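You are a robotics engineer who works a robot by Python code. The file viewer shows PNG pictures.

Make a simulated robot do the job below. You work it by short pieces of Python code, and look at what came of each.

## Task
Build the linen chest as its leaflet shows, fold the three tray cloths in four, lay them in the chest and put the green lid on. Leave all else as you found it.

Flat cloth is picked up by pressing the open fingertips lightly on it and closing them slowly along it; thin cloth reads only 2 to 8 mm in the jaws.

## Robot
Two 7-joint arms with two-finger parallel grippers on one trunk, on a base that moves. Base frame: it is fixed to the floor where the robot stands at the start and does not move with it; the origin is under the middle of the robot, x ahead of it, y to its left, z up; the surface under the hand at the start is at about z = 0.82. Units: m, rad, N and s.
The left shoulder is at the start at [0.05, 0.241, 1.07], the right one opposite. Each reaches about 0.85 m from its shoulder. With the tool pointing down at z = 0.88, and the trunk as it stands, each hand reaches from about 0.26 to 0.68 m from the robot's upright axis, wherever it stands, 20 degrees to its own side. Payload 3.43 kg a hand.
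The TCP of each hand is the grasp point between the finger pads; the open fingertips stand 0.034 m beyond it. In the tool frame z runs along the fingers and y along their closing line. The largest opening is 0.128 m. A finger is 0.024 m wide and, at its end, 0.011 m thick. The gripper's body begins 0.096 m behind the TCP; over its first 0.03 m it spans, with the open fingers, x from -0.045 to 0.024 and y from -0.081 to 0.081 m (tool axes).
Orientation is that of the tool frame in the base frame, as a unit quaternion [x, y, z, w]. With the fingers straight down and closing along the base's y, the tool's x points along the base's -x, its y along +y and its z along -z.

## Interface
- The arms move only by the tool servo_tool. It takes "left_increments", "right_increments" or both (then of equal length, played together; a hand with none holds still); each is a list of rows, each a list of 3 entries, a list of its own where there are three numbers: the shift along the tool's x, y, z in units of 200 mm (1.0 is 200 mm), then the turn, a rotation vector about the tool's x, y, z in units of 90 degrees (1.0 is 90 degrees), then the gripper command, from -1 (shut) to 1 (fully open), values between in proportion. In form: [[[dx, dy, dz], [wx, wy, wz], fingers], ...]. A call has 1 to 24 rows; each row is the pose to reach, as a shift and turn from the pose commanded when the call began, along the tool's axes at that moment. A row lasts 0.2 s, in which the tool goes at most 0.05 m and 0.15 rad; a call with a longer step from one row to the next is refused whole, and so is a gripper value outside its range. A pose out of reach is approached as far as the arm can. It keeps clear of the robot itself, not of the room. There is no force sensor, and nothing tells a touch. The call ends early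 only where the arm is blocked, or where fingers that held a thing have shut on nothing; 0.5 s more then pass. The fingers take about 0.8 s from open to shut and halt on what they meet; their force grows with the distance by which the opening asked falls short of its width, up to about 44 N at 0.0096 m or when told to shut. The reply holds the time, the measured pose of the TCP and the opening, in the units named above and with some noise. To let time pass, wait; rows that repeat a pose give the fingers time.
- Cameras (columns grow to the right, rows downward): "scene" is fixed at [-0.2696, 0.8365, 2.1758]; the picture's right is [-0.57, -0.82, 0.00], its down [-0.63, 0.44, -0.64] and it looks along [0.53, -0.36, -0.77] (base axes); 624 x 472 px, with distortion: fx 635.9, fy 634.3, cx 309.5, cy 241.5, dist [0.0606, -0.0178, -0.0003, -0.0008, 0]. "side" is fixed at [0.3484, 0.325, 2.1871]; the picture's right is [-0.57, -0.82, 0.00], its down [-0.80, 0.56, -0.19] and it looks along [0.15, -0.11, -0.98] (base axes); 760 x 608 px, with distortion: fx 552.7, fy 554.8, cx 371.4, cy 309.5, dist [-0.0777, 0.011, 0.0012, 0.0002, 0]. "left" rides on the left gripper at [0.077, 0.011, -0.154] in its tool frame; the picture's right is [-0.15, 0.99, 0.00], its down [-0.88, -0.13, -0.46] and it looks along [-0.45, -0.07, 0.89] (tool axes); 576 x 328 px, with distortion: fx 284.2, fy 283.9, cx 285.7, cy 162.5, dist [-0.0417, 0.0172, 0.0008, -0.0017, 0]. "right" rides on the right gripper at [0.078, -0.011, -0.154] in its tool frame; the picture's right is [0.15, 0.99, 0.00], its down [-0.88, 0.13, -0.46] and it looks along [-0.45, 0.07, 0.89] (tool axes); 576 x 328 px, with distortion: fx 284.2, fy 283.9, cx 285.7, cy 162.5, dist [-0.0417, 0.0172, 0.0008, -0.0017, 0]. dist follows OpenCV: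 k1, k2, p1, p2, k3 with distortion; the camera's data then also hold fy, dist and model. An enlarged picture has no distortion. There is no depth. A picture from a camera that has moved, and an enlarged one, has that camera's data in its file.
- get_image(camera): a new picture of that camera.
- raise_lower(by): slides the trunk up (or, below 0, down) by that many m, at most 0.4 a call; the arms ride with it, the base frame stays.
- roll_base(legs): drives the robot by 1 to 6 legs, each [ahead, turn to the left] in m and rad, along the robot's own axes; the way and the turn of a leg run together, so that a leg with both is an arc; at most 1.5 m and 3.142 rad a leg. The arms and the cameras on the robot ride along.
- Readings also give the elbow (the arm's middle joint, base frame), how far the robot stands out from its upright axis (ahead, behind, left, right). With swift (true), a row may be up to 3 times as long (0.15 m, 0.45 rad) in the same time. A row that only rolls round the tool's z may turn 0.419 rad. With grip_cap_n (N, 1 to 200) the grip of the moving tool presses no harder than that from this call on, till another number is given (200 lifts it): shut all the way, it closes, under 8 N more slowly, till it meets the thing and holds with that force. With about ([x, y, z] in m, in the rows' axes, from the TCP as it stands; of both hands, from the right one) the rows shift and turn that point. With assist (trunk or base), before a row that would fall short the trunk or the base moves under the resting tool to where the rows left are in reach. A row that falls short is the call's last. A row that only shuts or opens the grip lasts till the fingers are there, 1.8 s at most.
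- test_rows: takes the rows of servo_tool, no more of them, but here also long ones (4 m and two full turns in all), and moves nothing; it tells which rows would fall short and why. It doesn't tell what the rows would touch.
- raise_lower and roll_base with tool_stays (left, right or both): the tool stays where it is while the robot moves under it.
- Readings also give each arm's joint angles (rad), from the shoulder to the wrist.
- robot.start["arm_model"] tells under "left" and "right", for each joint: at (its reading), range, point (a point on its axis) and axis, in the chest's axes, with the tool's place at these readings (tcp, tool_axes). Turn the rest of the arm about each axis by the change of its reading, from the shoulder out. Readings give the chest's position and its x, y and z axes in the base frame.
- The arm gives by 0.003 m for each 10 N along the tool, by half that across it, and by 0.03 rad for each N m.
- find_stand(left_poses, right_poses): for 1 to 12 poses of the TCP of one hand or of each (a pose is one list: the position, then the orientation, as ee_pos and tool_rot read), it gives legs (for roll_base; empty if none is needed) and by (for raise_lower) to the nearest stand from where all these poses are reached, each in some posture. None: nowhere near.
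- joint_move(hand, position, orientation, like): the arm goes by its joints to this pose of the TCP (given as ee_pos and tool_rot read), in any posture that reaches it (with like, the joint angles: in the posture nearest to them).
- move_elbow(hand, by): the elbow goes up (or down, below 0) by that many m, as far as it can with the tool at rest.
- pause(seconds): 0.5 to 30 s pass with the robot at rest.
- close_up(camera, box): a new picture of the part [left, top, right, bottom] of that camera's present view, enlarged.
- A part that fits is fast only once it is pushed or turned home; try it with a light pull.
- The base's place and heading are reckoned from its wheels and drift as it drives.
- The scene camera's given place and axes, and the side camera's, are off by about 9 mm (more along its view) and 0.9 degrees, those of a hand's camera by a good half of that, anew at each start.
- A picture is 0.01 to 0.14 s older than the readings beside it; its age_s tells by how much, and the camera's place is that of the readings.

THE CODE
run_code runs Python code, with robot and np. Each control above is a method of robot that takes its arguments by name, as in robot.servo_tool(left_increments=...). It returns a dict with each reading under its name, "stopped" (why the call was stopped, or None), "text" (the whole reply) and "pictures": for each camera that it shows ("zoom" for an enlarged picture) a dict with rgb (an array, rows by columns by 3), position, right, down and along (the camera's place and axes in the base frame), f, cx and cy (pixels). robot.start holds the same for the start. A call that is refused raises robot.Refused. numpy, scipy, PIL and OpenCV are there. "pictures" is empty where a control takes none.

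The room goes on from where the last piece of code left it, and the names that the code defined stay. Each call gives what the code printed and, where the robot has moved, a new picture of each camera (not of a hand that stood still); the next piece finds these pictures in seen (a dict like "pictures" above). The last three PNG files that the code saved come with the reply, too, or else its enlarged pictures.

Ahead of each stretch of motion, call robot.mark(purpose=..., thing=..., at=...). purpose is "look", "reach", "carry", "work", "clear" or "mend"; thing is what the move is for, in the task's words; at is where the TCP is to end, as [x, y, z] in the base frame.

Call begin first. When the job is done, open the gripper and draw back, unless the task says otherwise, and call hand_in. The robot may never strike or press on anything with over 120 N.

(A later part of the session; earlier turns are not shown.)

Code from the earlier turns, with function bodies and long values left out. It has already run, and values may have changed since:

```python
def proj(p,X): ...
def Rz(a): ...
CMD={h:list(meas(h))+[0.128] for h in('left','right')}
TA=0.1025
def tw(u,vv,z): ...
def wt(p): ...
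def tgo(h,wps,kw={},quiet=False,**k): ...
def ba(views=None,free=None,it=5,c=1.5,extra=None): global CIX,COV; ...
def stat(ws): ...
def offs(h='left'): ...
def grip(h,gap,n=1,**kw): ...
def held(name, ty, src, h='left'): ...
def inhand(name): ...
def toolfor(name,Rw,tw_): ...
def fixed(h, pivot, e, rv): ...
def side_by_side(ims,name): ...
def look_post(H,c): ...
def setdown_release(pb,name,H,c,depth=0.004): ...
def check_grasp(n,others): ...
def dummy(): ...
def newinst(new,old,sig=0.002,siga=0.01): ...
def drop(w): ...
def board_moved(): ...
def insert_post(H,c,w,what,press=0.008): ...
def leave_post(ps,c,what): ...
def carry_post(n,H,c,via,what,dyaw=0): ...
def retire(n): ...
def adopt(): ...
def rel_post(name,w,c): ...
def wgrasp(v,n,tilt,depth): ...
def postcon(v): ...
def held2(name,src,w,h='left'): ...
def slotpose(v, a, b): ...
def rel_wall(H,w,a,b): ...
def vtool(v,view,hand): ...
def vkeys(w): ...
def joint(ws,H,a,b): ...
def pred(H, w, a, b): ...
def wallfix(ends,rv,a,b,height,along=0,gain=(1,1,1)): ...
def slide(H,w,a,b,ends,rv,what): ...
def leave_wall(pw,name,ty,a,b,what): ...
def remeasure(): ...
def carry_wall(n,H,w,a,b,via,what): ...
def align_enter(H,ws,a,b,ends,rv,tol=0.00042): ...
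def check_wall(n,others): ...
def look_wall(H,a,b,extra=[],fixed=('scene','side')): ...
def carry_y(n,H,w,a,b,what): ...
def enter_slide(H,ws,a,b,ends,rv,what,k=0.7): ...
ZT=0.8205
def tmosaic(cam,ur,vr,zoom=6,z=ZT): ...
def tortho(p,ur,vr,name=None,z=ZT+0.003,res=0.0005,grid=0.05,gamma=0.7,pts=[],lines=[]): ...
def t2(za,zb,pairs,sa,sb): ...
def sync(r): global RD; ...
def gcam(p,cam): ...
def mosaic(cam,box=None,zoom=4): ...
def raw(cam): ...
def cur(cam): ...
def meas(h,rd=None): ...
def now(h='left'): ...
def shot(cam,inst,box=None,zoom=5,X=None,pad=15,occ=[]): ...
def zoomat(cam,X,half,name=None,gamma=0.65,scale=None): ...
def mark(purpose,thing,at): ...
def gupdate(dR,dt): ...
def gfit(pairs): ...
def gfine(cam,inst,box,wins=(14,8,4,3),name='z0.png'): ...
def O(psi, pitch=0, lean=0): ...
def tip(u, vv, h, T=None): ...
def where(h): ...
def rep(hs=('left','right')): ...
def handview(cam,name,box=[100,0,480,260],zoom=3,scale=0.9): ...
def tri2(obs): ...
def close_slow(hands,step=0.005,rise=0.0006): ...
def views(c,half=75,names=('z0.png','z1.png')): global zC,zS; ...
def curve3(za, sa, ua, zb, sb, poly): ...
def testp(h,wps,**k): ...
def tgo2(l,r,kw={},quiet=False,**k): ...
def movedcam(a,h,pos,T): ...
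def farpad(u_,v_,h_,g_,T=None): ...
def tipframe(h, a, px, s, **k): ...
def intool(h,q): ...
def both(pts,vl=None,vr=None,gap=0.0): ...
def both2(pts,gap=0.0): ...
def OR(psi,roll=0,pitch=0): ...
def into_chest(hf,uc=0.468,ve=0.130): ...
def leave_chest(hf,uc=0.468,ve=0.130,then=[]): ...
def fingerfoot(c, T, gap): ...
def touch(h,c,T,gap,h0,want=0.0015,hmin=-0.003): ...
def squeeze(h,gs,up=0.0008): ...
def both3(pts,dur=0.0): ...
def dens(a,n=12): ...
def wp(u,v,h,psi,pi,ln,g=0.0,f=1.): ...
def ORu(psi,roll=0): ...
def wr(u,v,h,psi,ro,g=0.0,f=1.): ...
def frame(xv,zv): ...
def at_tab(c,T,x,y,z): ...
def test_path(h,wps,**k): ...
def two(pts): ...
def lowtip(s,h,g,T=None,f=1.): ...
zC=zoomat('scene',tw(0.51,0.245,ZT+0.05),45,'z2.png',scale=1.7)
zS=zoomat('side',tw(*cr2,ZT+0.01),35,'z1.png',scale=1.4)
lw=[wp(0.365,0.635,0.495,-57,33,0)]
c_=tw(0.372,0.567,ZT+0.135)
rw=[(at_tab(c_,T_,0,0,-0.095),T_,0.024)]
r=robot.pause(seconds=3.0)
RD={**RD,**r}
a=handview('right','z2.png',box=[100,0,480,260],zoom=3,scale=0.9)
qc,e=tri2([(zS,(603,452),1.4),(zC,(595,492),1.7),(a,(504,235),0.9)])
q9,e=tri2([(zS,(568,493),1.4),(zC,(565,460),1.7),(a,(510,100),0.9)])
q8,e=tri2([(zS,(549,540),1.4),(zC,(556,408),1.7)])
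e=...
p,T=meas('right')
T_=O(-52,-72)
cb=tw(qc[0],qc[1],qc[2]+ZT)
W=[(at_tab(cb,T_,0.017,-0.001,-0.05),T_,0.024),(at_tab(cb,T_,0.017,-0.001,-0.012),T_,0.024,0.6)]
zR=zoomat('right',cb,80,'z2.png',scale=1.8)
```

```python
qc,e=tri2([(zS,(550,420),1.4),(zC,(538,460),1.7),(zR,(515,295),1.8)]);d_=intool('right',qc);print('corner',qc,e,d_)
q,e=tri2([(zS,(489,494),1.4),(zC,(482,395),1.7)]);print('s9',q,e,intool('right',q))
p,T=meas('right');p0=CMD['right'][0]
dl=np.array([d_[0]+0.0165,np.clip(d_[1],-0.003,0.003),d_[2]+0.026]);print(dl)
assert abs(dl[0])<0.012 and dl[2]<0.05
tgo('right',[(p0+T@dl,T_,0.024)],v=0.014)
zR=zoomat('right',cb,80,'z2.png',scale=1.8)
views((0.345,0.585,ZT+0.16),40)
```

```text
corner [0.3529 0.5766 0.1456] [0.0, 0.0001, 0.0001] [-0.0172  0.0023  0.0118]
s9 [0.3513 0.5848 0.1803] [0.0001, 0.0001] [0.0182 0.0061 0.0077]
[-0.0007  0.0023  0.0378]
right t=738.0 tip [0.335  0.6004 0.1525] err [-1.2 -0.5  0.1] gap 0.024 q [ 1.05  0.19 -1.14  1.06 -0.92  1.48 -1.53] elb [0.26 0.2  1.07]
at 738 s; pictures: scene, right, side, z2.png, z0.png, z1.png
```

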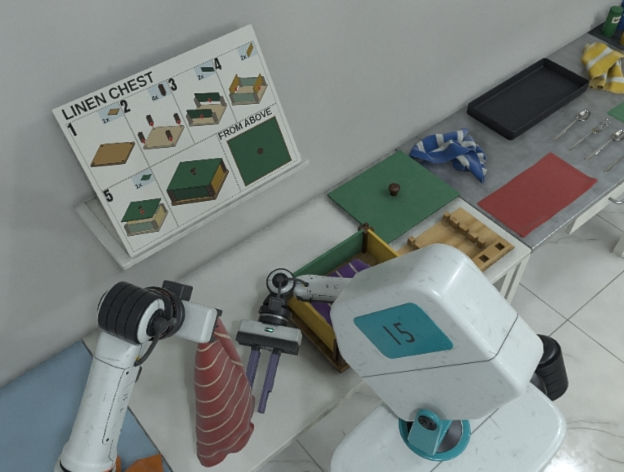

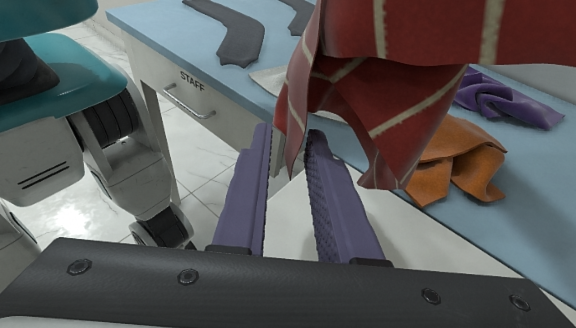

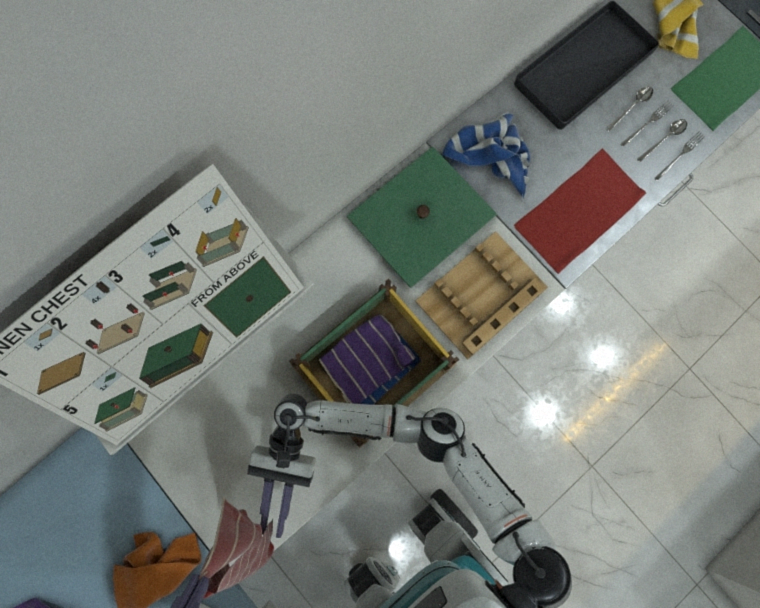

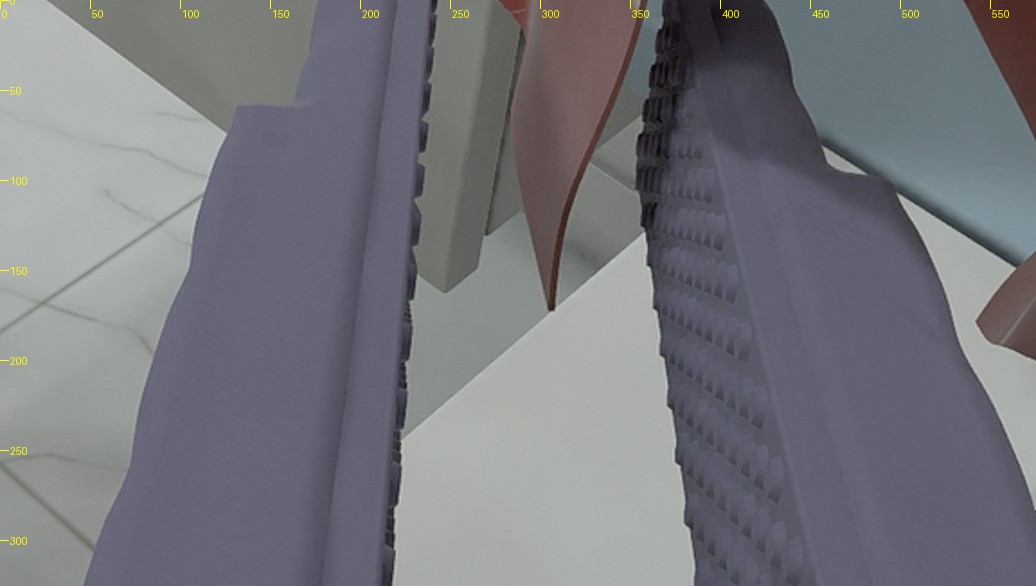

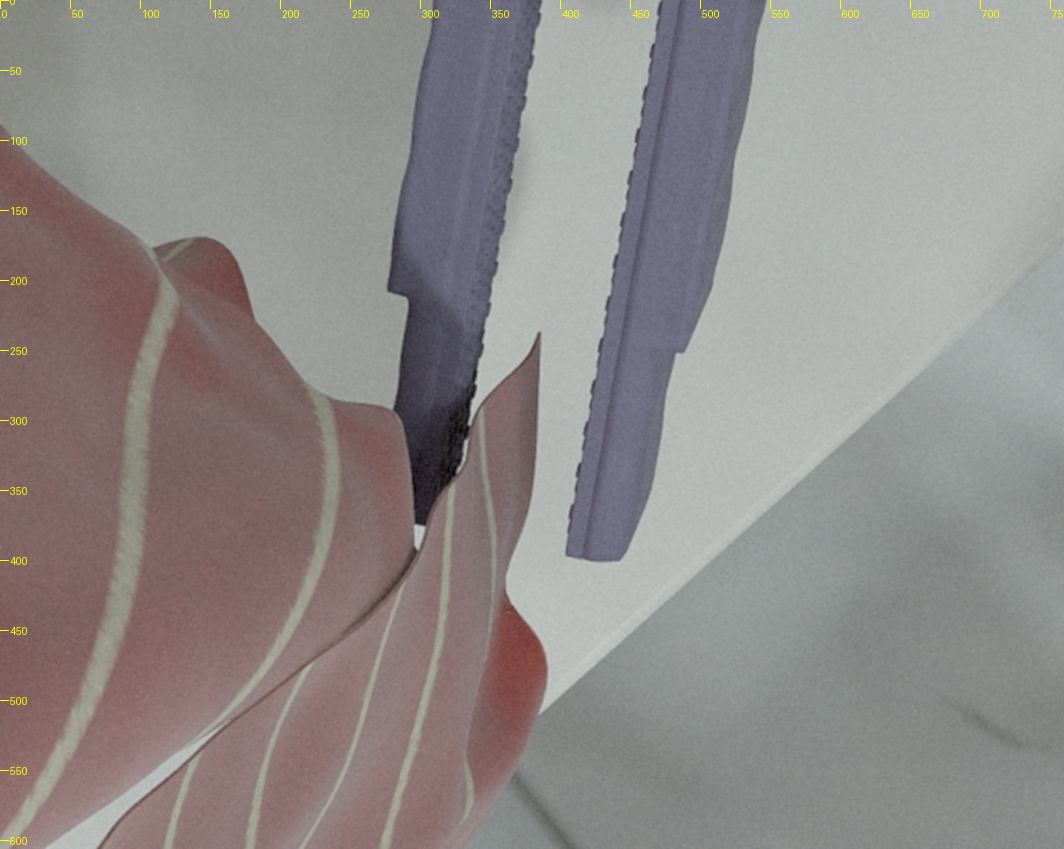

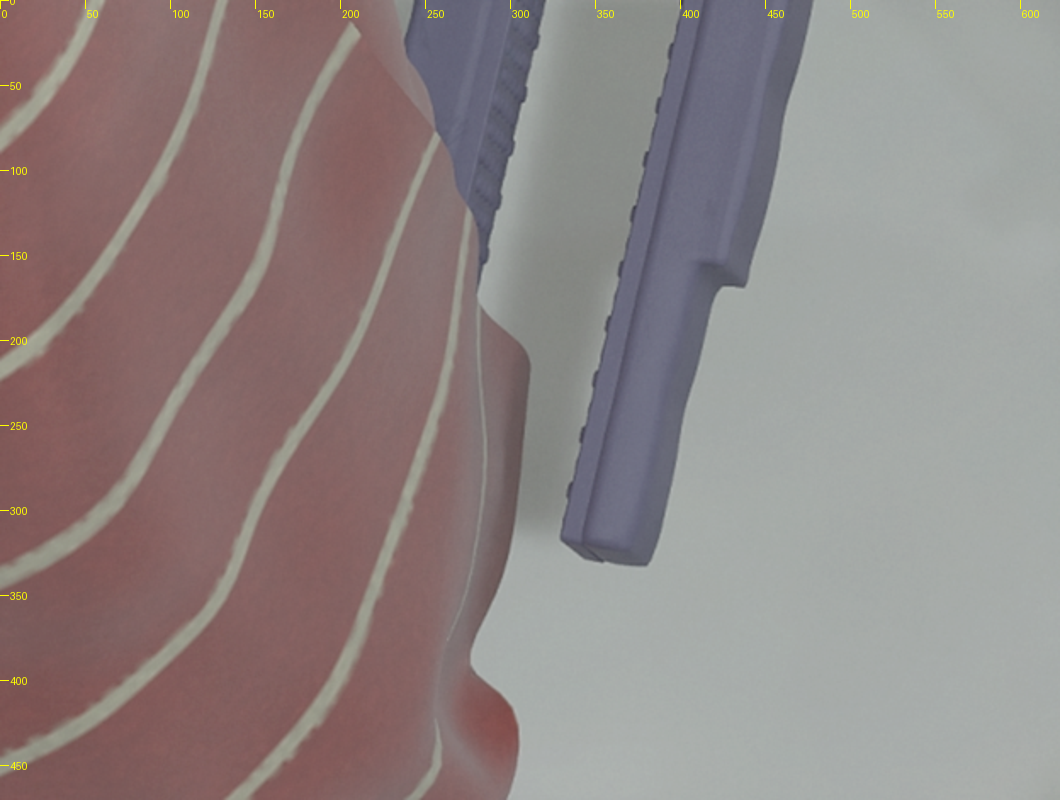

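```python
grip('right',0.0)
lw=[wp(0.36,0.675,0.475,-5,28,2),wp(0.355,0.725,0.42,50,13,6),wp(0.35,0.755,0.36,90,0,8)]
rw=[wp(0.34,0.53,0.23,-65,-55,0),wp(0.345,0.455,0.32,-80,-26,4),wp(0.35,0.405,0.36,-90,0,8)]
mark('work','tray cloth',rw[-1][0])
if RD['right_finger_gap']>0.0008:
    tgo2(lw,rw,v=0.03,w=0.11,blend=0.04)
    r=robot.pause(seconds=1.5);RD={**RD,**r}
views((0.35,0.58,ZT+0.25),125)
```

```text
right t=738.7 tip [0.335  0.6003 0.1524] err [-1.2 -0.6  0. ] gap 0.0019 q [ 1.05  0.19 -1.14  1.06 -0.92  1.48 -1.53] elb [0.26 0.2  1.07]
left t=745.3 tip [0.3498 0.755  0.3591] err [-0.3 -0.1 -0.9] gap 0.0019 q [ 2.44  0.95 -1.88  1.85 -1.1   1.74 -0.71] elb [0.12 0.97 1.36]
right t=745.3 tip [0.3467 0.4064 0.3614] err [-3.7  1.8  1.3] gap 0.0019 q [ 2.1   0.44 -1.44  1.73 -1.18  1.81 -0.21] elb [0.24 0.13 1.36]
at 747 s; pictures: scene, right, left, side, z0.png, z1.png
```

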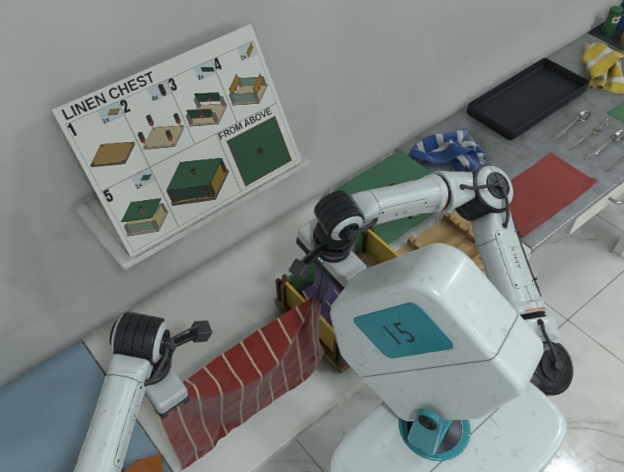

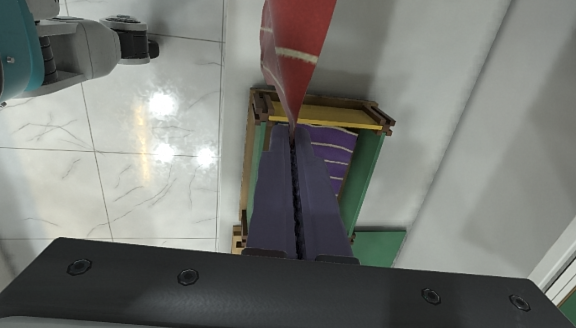

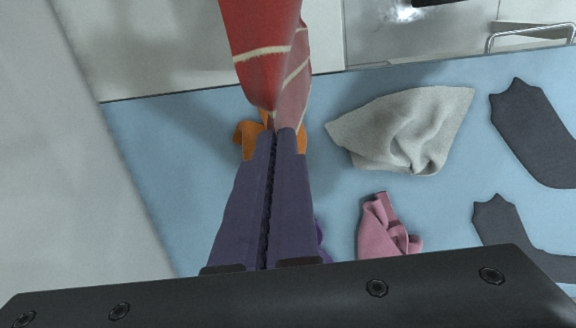

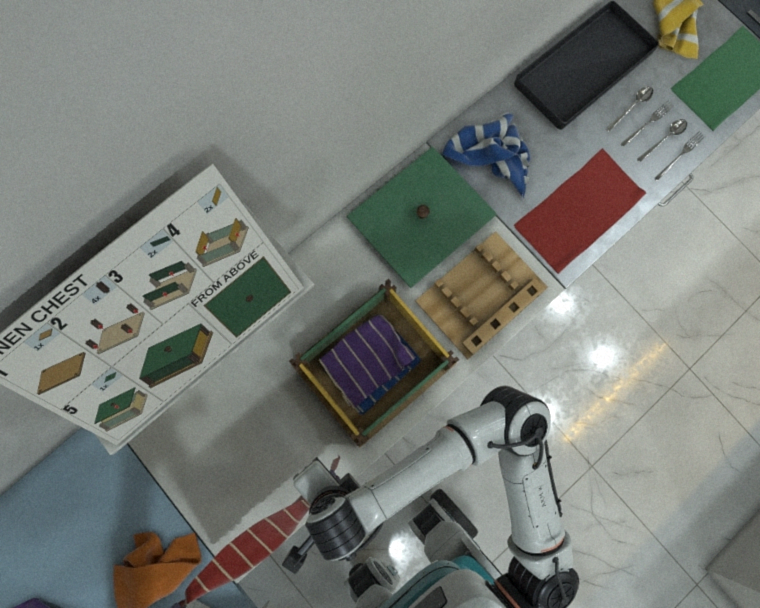

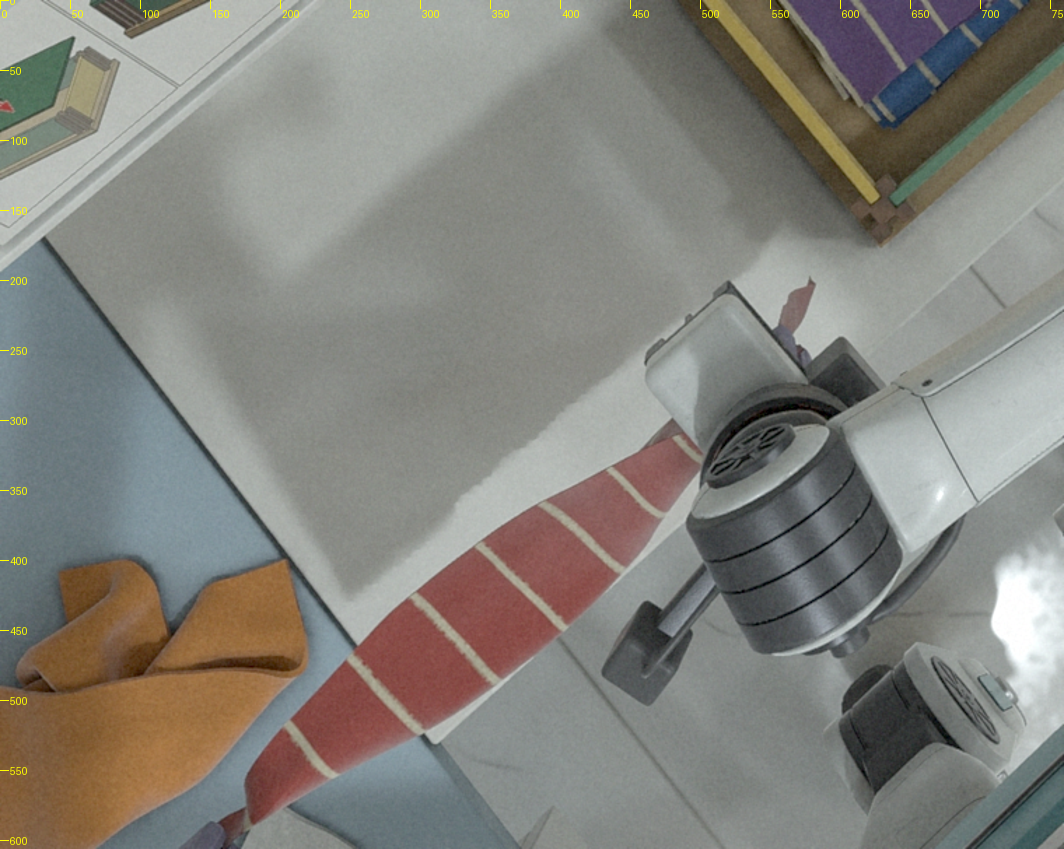

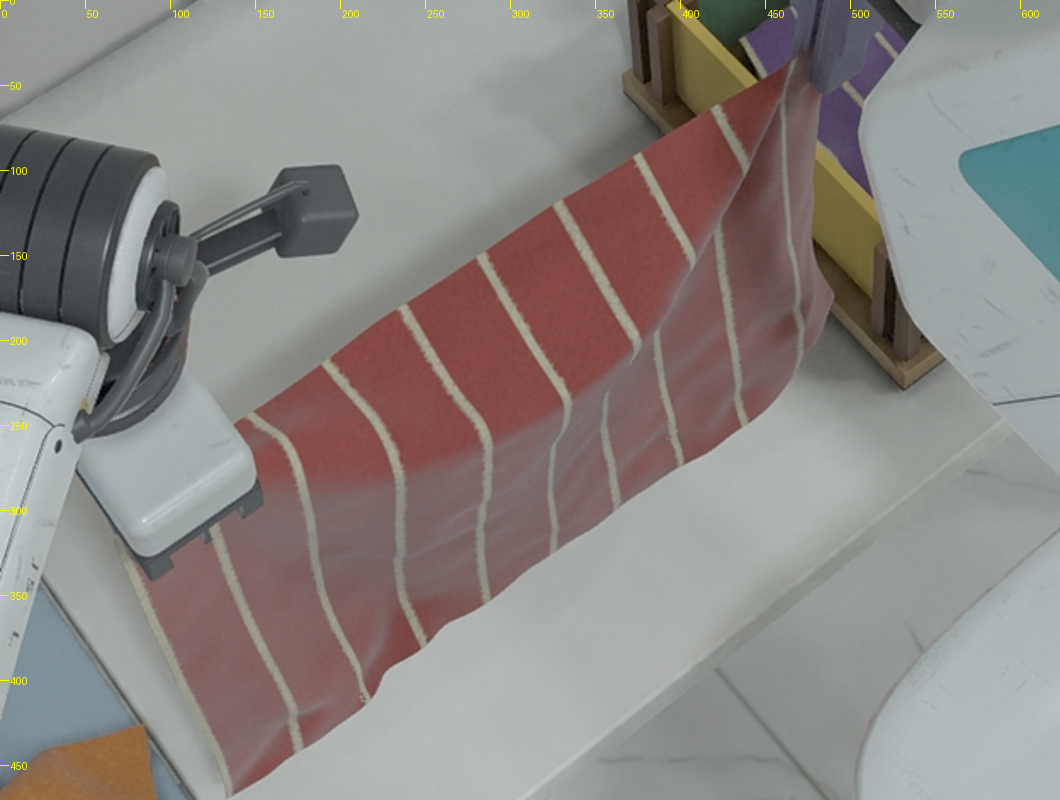

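```python
rep()
CMD['right'][:2]=list(now('right'))
print(where('right'),(Rz(-TA)@CMD['right'][1]).round(3),(Rz(-TA)@O(-90,0,8)).round(3))
```

```text
left t=746.9 tip [0.3499 0.7549 0.3593] err [-0.2 -0.1 -0.7] gap 0.0019 q [ 2.44  0.95 -1.88  1.85 -1.1   1.74 -0.71] elb [0.12 0.97 1.36]
right t=746.9 tip [0.3467 0.4065 0.3614] err [-3.7  1.9  1.3] gap 0.0019 q [ 2.1   0.44 -1.44  1.73 -1.18  1.81 -0.21] elb [0.24 0.13 1.36]
[0.3467 0.4065 0.3614] [[ 0.003  0.989  0.151]
 [ 1.    -0.001 -0.012]
 [-0.012  0.151 -0.988]] [[-0.     0.99   0.139]
 [ 1.     0.    -0.   ]
 [-0.     0.139 -0.99 ]]
at 747 s; pictures: none, as the robot has not moved
```

```python
PL,PR,VL,VR=0,0,0.753,0.392
lw,rw=both3([(0.245,0.32,-15,0)])
mark('work','tray cloth',rw[-1][0])
tgo2(lw,rw,v=0.025,w=0.09)
r=robot.pause(seconds=1.0);RD={**RD,**r}
views((0.25,0.575,ZT+0.22),125)
a=handview('left','z2.png',box=[150,0,420,200],zoom=3,scale=0.8)
```

```text
left t=749.3 tip [0.244  0.7524 0.3198] err [-1.  -0.6 -0.2] gap 0.0019 q [ 2.4   0.99 -1.95  1.95 -0.83  1.87 -0.62] elb [0.12 0.97 1.35]
right t=749.3 tip [0.2437 0.3929 0.32  ] err [-1.3  0.7 -0. ] gap 0.0019 q [ 2.02  0.52 -1.49  1.84 -0.84  1.79 -0.13] elb [0.24 0.11 1.34]
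at 752 s; pictures: scene, right, left, side, z0.png, z1.png, z2.png
```

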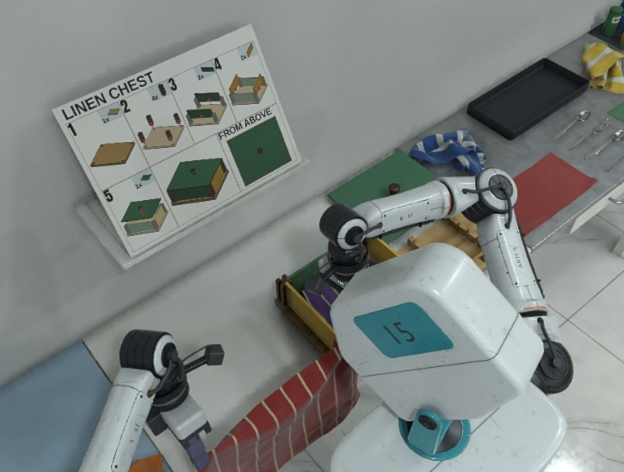

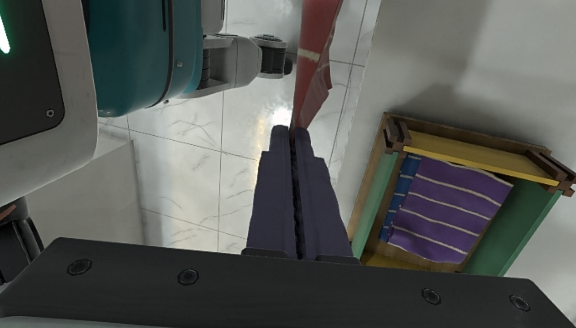

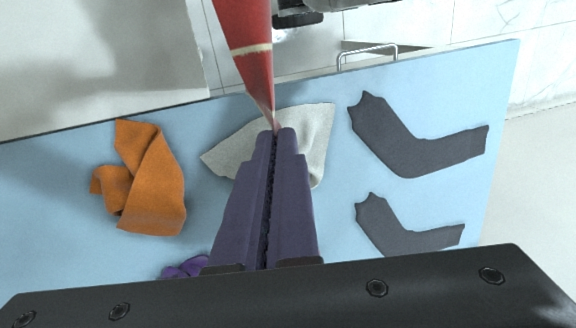

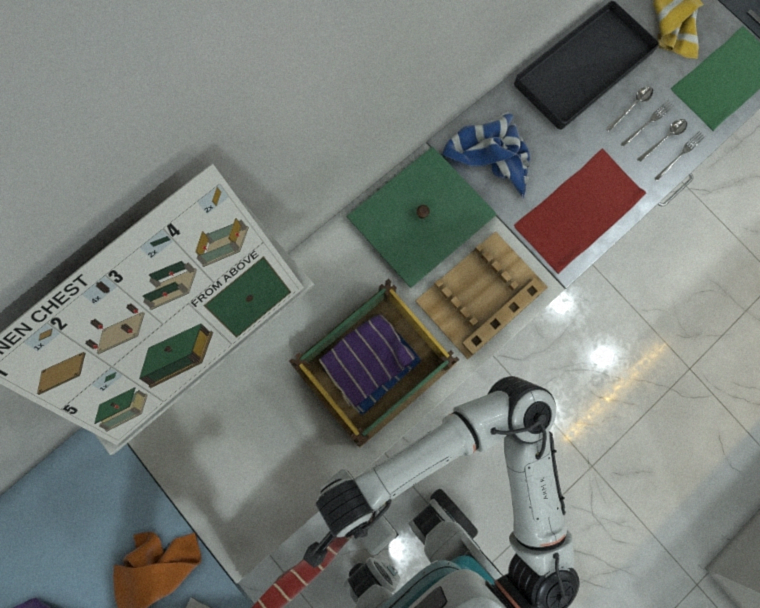

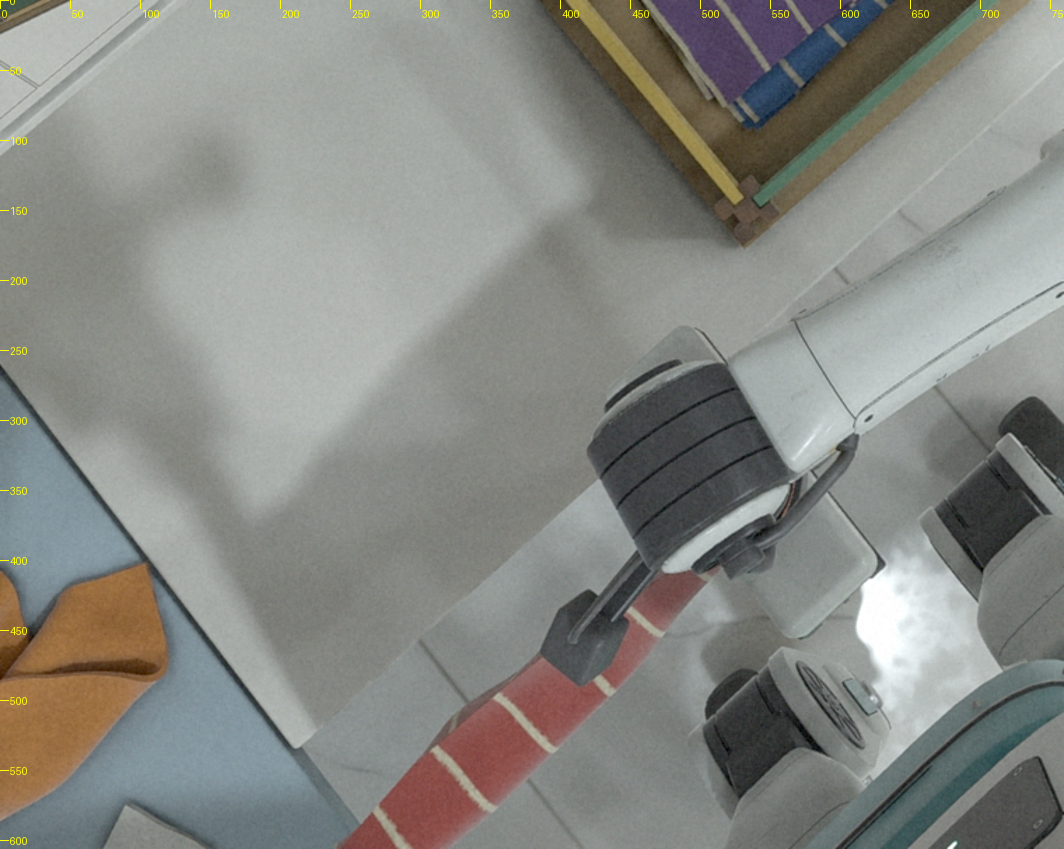

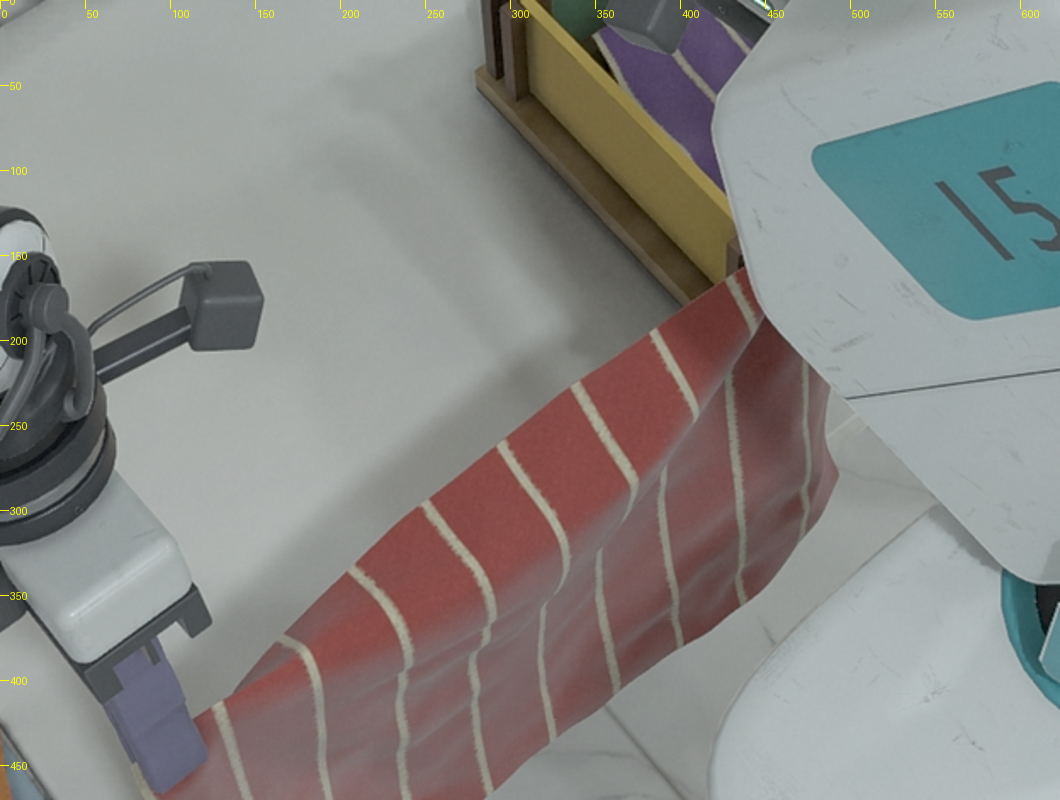

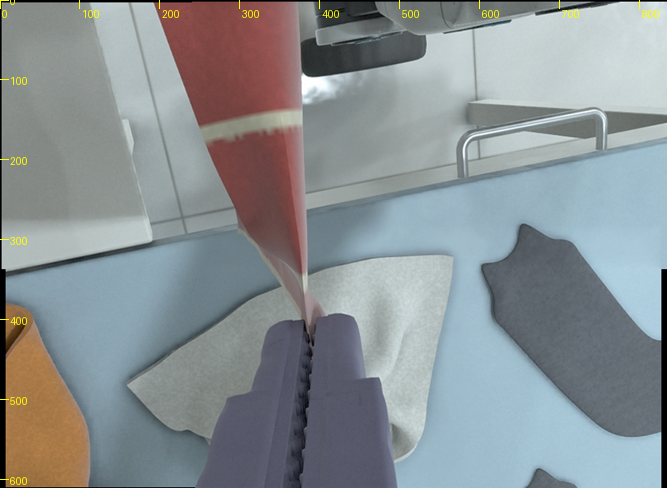

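```python
lw,rw=two([(0.245,0.245,0.756,0.388,0.13,-15,0,0)])
lw[0]=wp(0.245,0.756,0.122,90,0,-15)
tgo2(lw,rw,v=0.03,w=0.09)
views((0.26,0.575,ZT+0.08),115)
a=handview('left','z2.png',box=[150,0,420,200],zoom=3,scale=0.8)
```

```text
left t=753.8 tip [0.2448 0.7552 0.1211] err [-0.2 -0.9 -0.8] gap 0.0019 q [ 2.05  1.05 -2.18  2.14 -1.25  1.44 -0.62] elb [0.14 0.99 1.28]
right t=753.8 tip [0.2431 0.3892 0.1296] err [-1.8  1.  -0.4] gap 0.0019 q [ 1.72  0.57 -1.74  2.04 -1.24  1.46 -0.14] elb [0.26 0.09 1.25]
at 755 s; pictures: scene, right, left, side, z0.png, z1.png, z2.png
```

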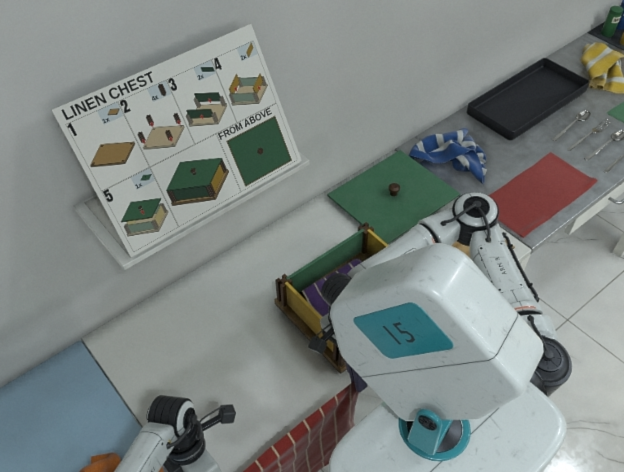

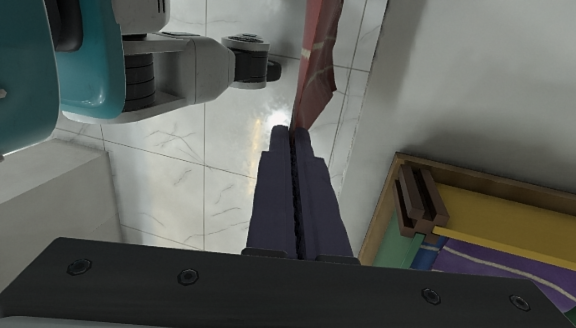

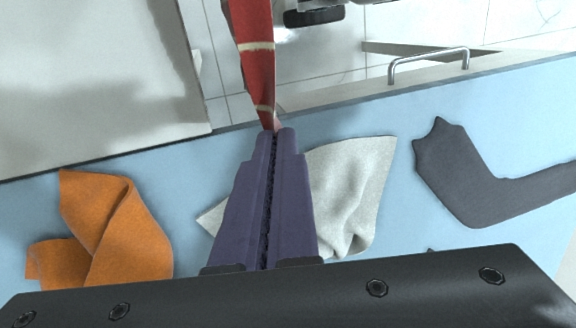

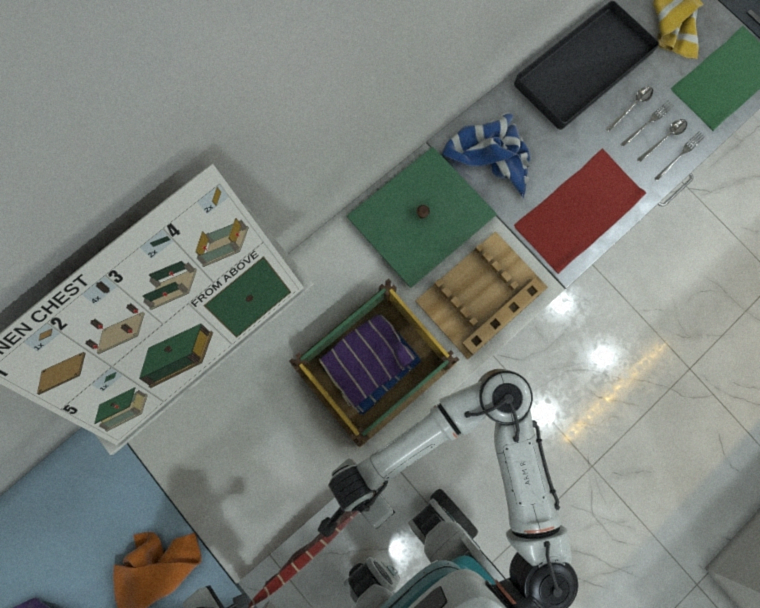

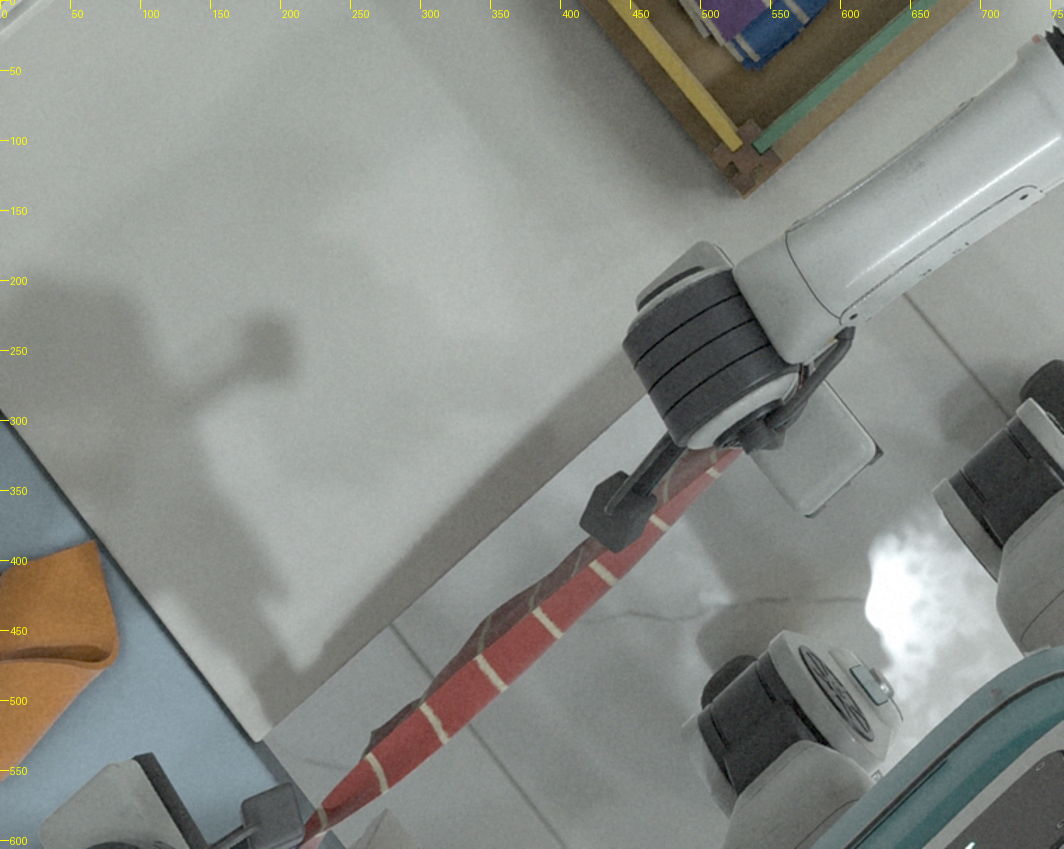

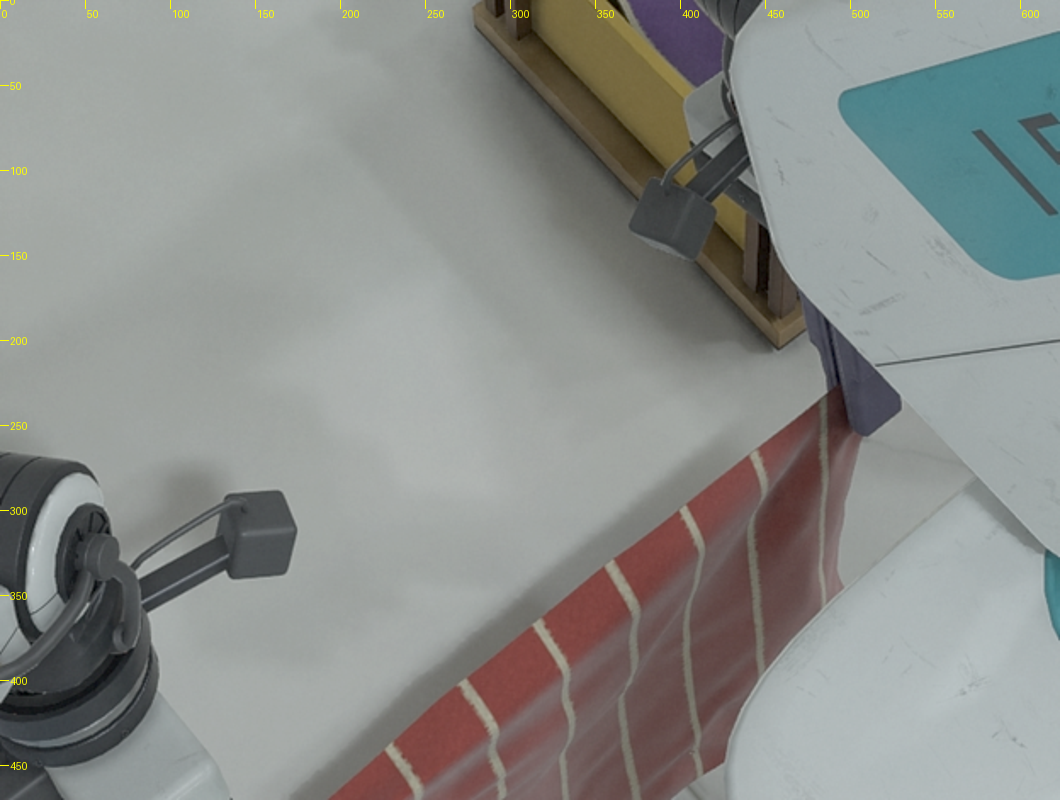

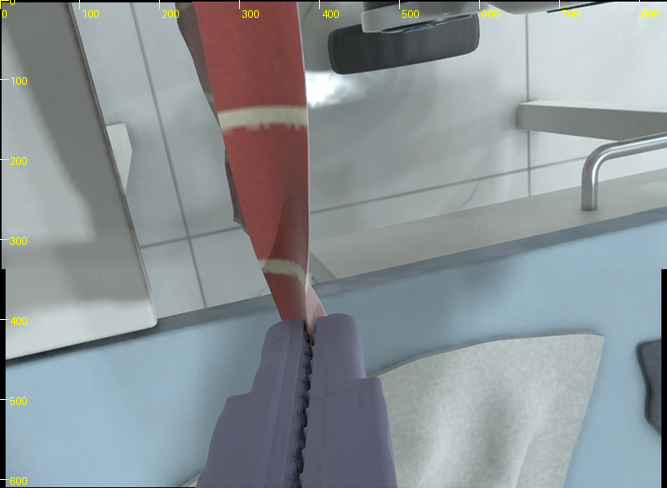

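```python
lw,rw=two([(0.308,0.32,0.757,0.387,0.075,-20,0,1),(0.455,0.47,0.757,0.387,0.045,-15,0,2),(0.503,0.518,0.757,0.387,0.055,-3,0,2),(0.550,0.565,0.757,0.387,0.072,10,0,2)])
mark('work','tray cloth',rw[-1][0])
tgo2(lw,rw,v=0.03)
tortho(tmosaic('side',(0.27,0.62),(0.32,0.82)),(0.27,0.62),(0.32,0.82),'z0.png',z=ZT+0.002)
tortho(tmosaic('scene',(0.27,0.62),(0.32,0.82)),(0.27,0.62),(0.32,0.82),'z1.png',z=ZT+0.002)
```

```text
left t=758.5 tip [0.5493 0.7564 0.0713] err [-0.7 -0.5 -0.7] gap 0.0019 q [ 1.76  0.6  -2.12  1.25 -1.36  1.07 -0.99] elb [0.25 0.89 1.26]
right t=758.5 tip [0.5631 0.3893 0.0706] err [-1.7  2.3 -1.4] gap 0.0019 q [ 1.61  0.2  -1.86  1.02 -1.54  1.26 -0.73] elb [0.3  0.2  1.22]
at 759 s; pictures: scene, right, left, side, z0.png, z1.png
```

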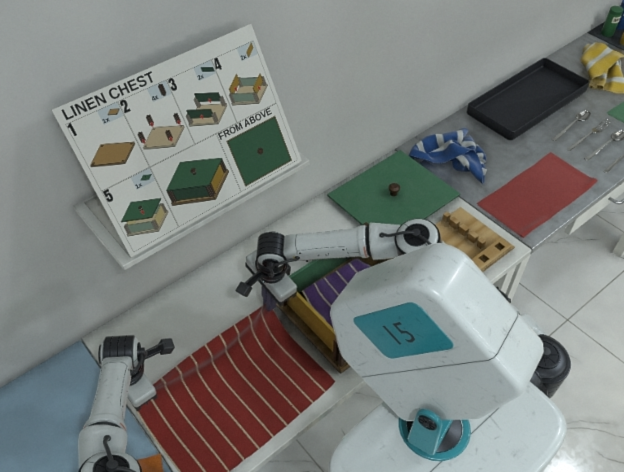

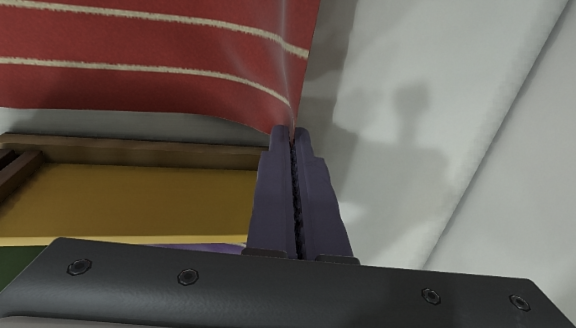

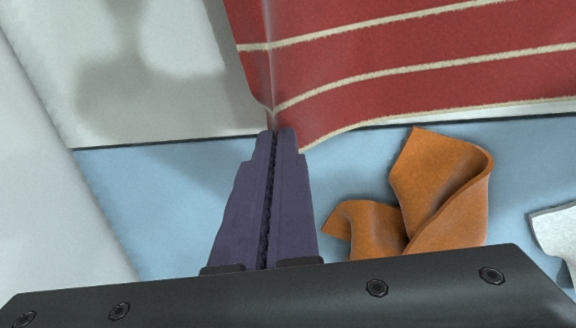

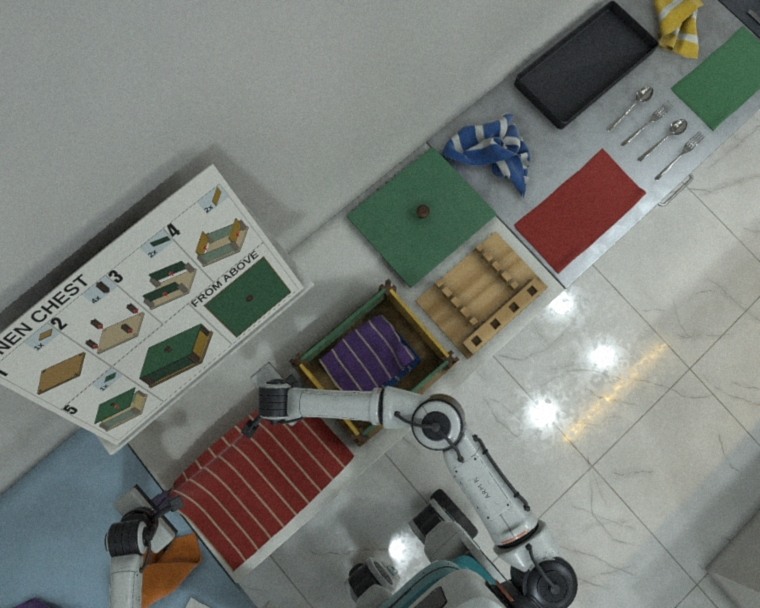

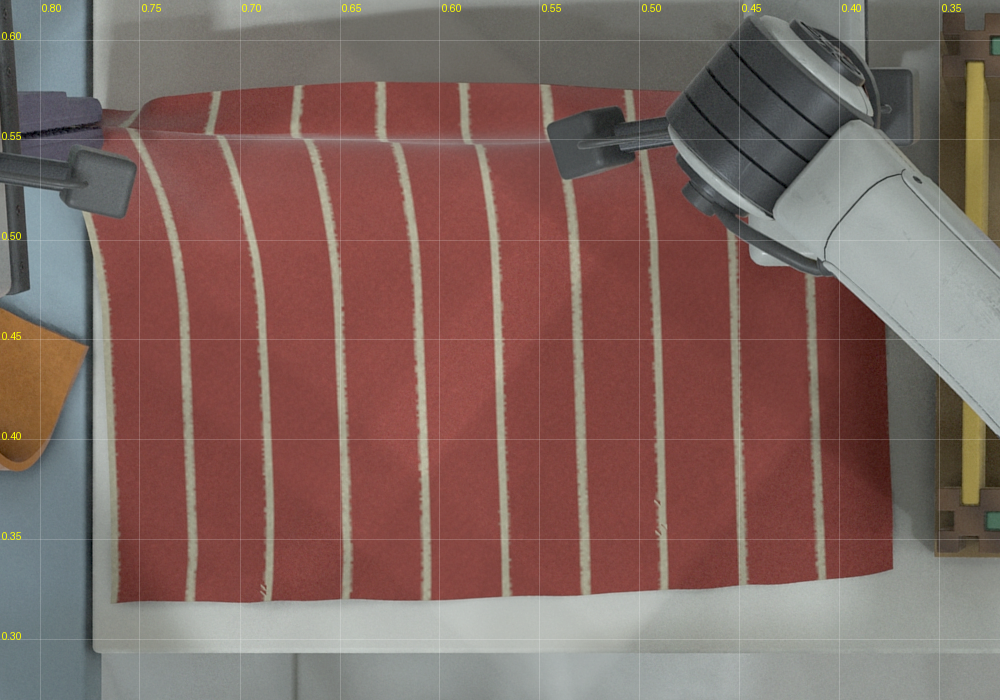

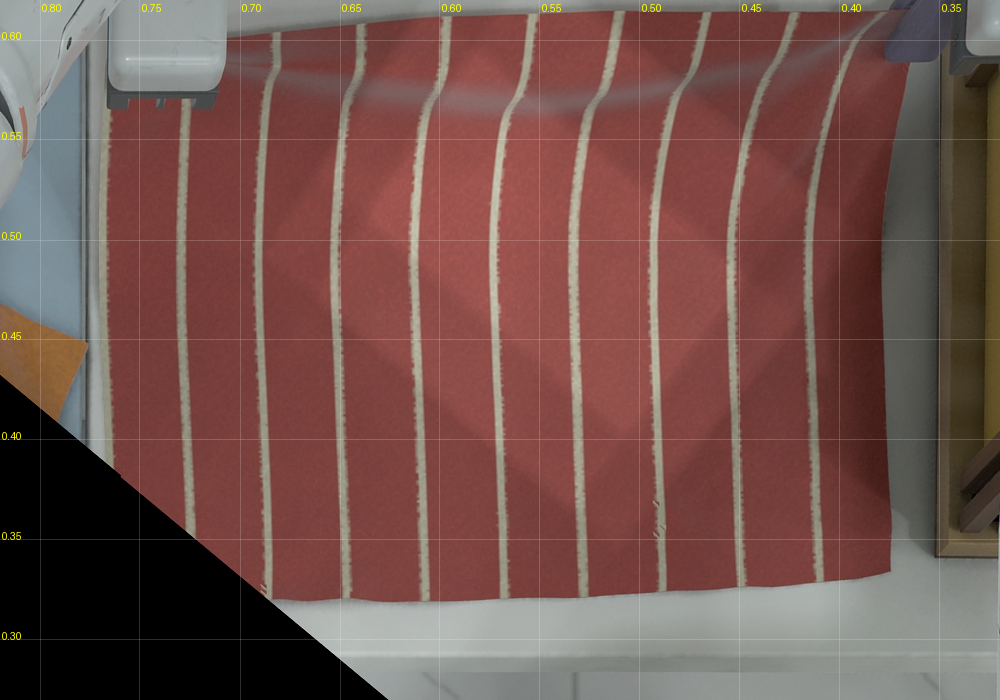

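```python
lw,rw=two([(0.478,0.493,0.756,0.387,0.10,16,0,2),(0.41,0.415,0.753,0.387,0.066,26,0,2),(0.357,0.356,0.7505,0.386,0.017,32,0,2,0.6)])
lw[0]=wp(0.478,0.756,0.088,90,0,16);lw[1]=wp(0.408,0.753,0.060,90,0,26);lw[2]=wp(0.357,0.7505,0.015,90,0,32,f=0.6)
mark('work','tray cloth',rw[-1][0])
tgo2(lw,rw,v=0.025)
a=handview('left','z2.png',box=[100,0,480,260],zoom=3,scale=0.8)
b=handview('right','z1.png',box=[100,0,480,260],zoom=3,scale=0.8)
tortho(tmosaic('side',(0.27,0.62),(0.32,0.82)),(0.27,0.62),(0.32,0.82),'z0.png',z=ZT+0.002)
```

```text
left t=762.1 tip [0.3563 0.7499 0.0146] err [-0.7 -0.6 -0.3] gap 0.0019 q [ 1.49  1.17 -2.13  2.35 -2.68  1.07 -0.01] elb [0.12 1.   1.19]
right t=762.1 tip [0.3542 0.3874 0.0161] err [-1.7  1.4 -0.8] gap 0.0019 q [ 1.57  0.4  -2.15  2.22 -2.46  1.39  0.52] elb [0.28 0.14 1.2 ]
at 762 s; pictures: scene, right, left, side, z2.png, z1.png, z0.png
```

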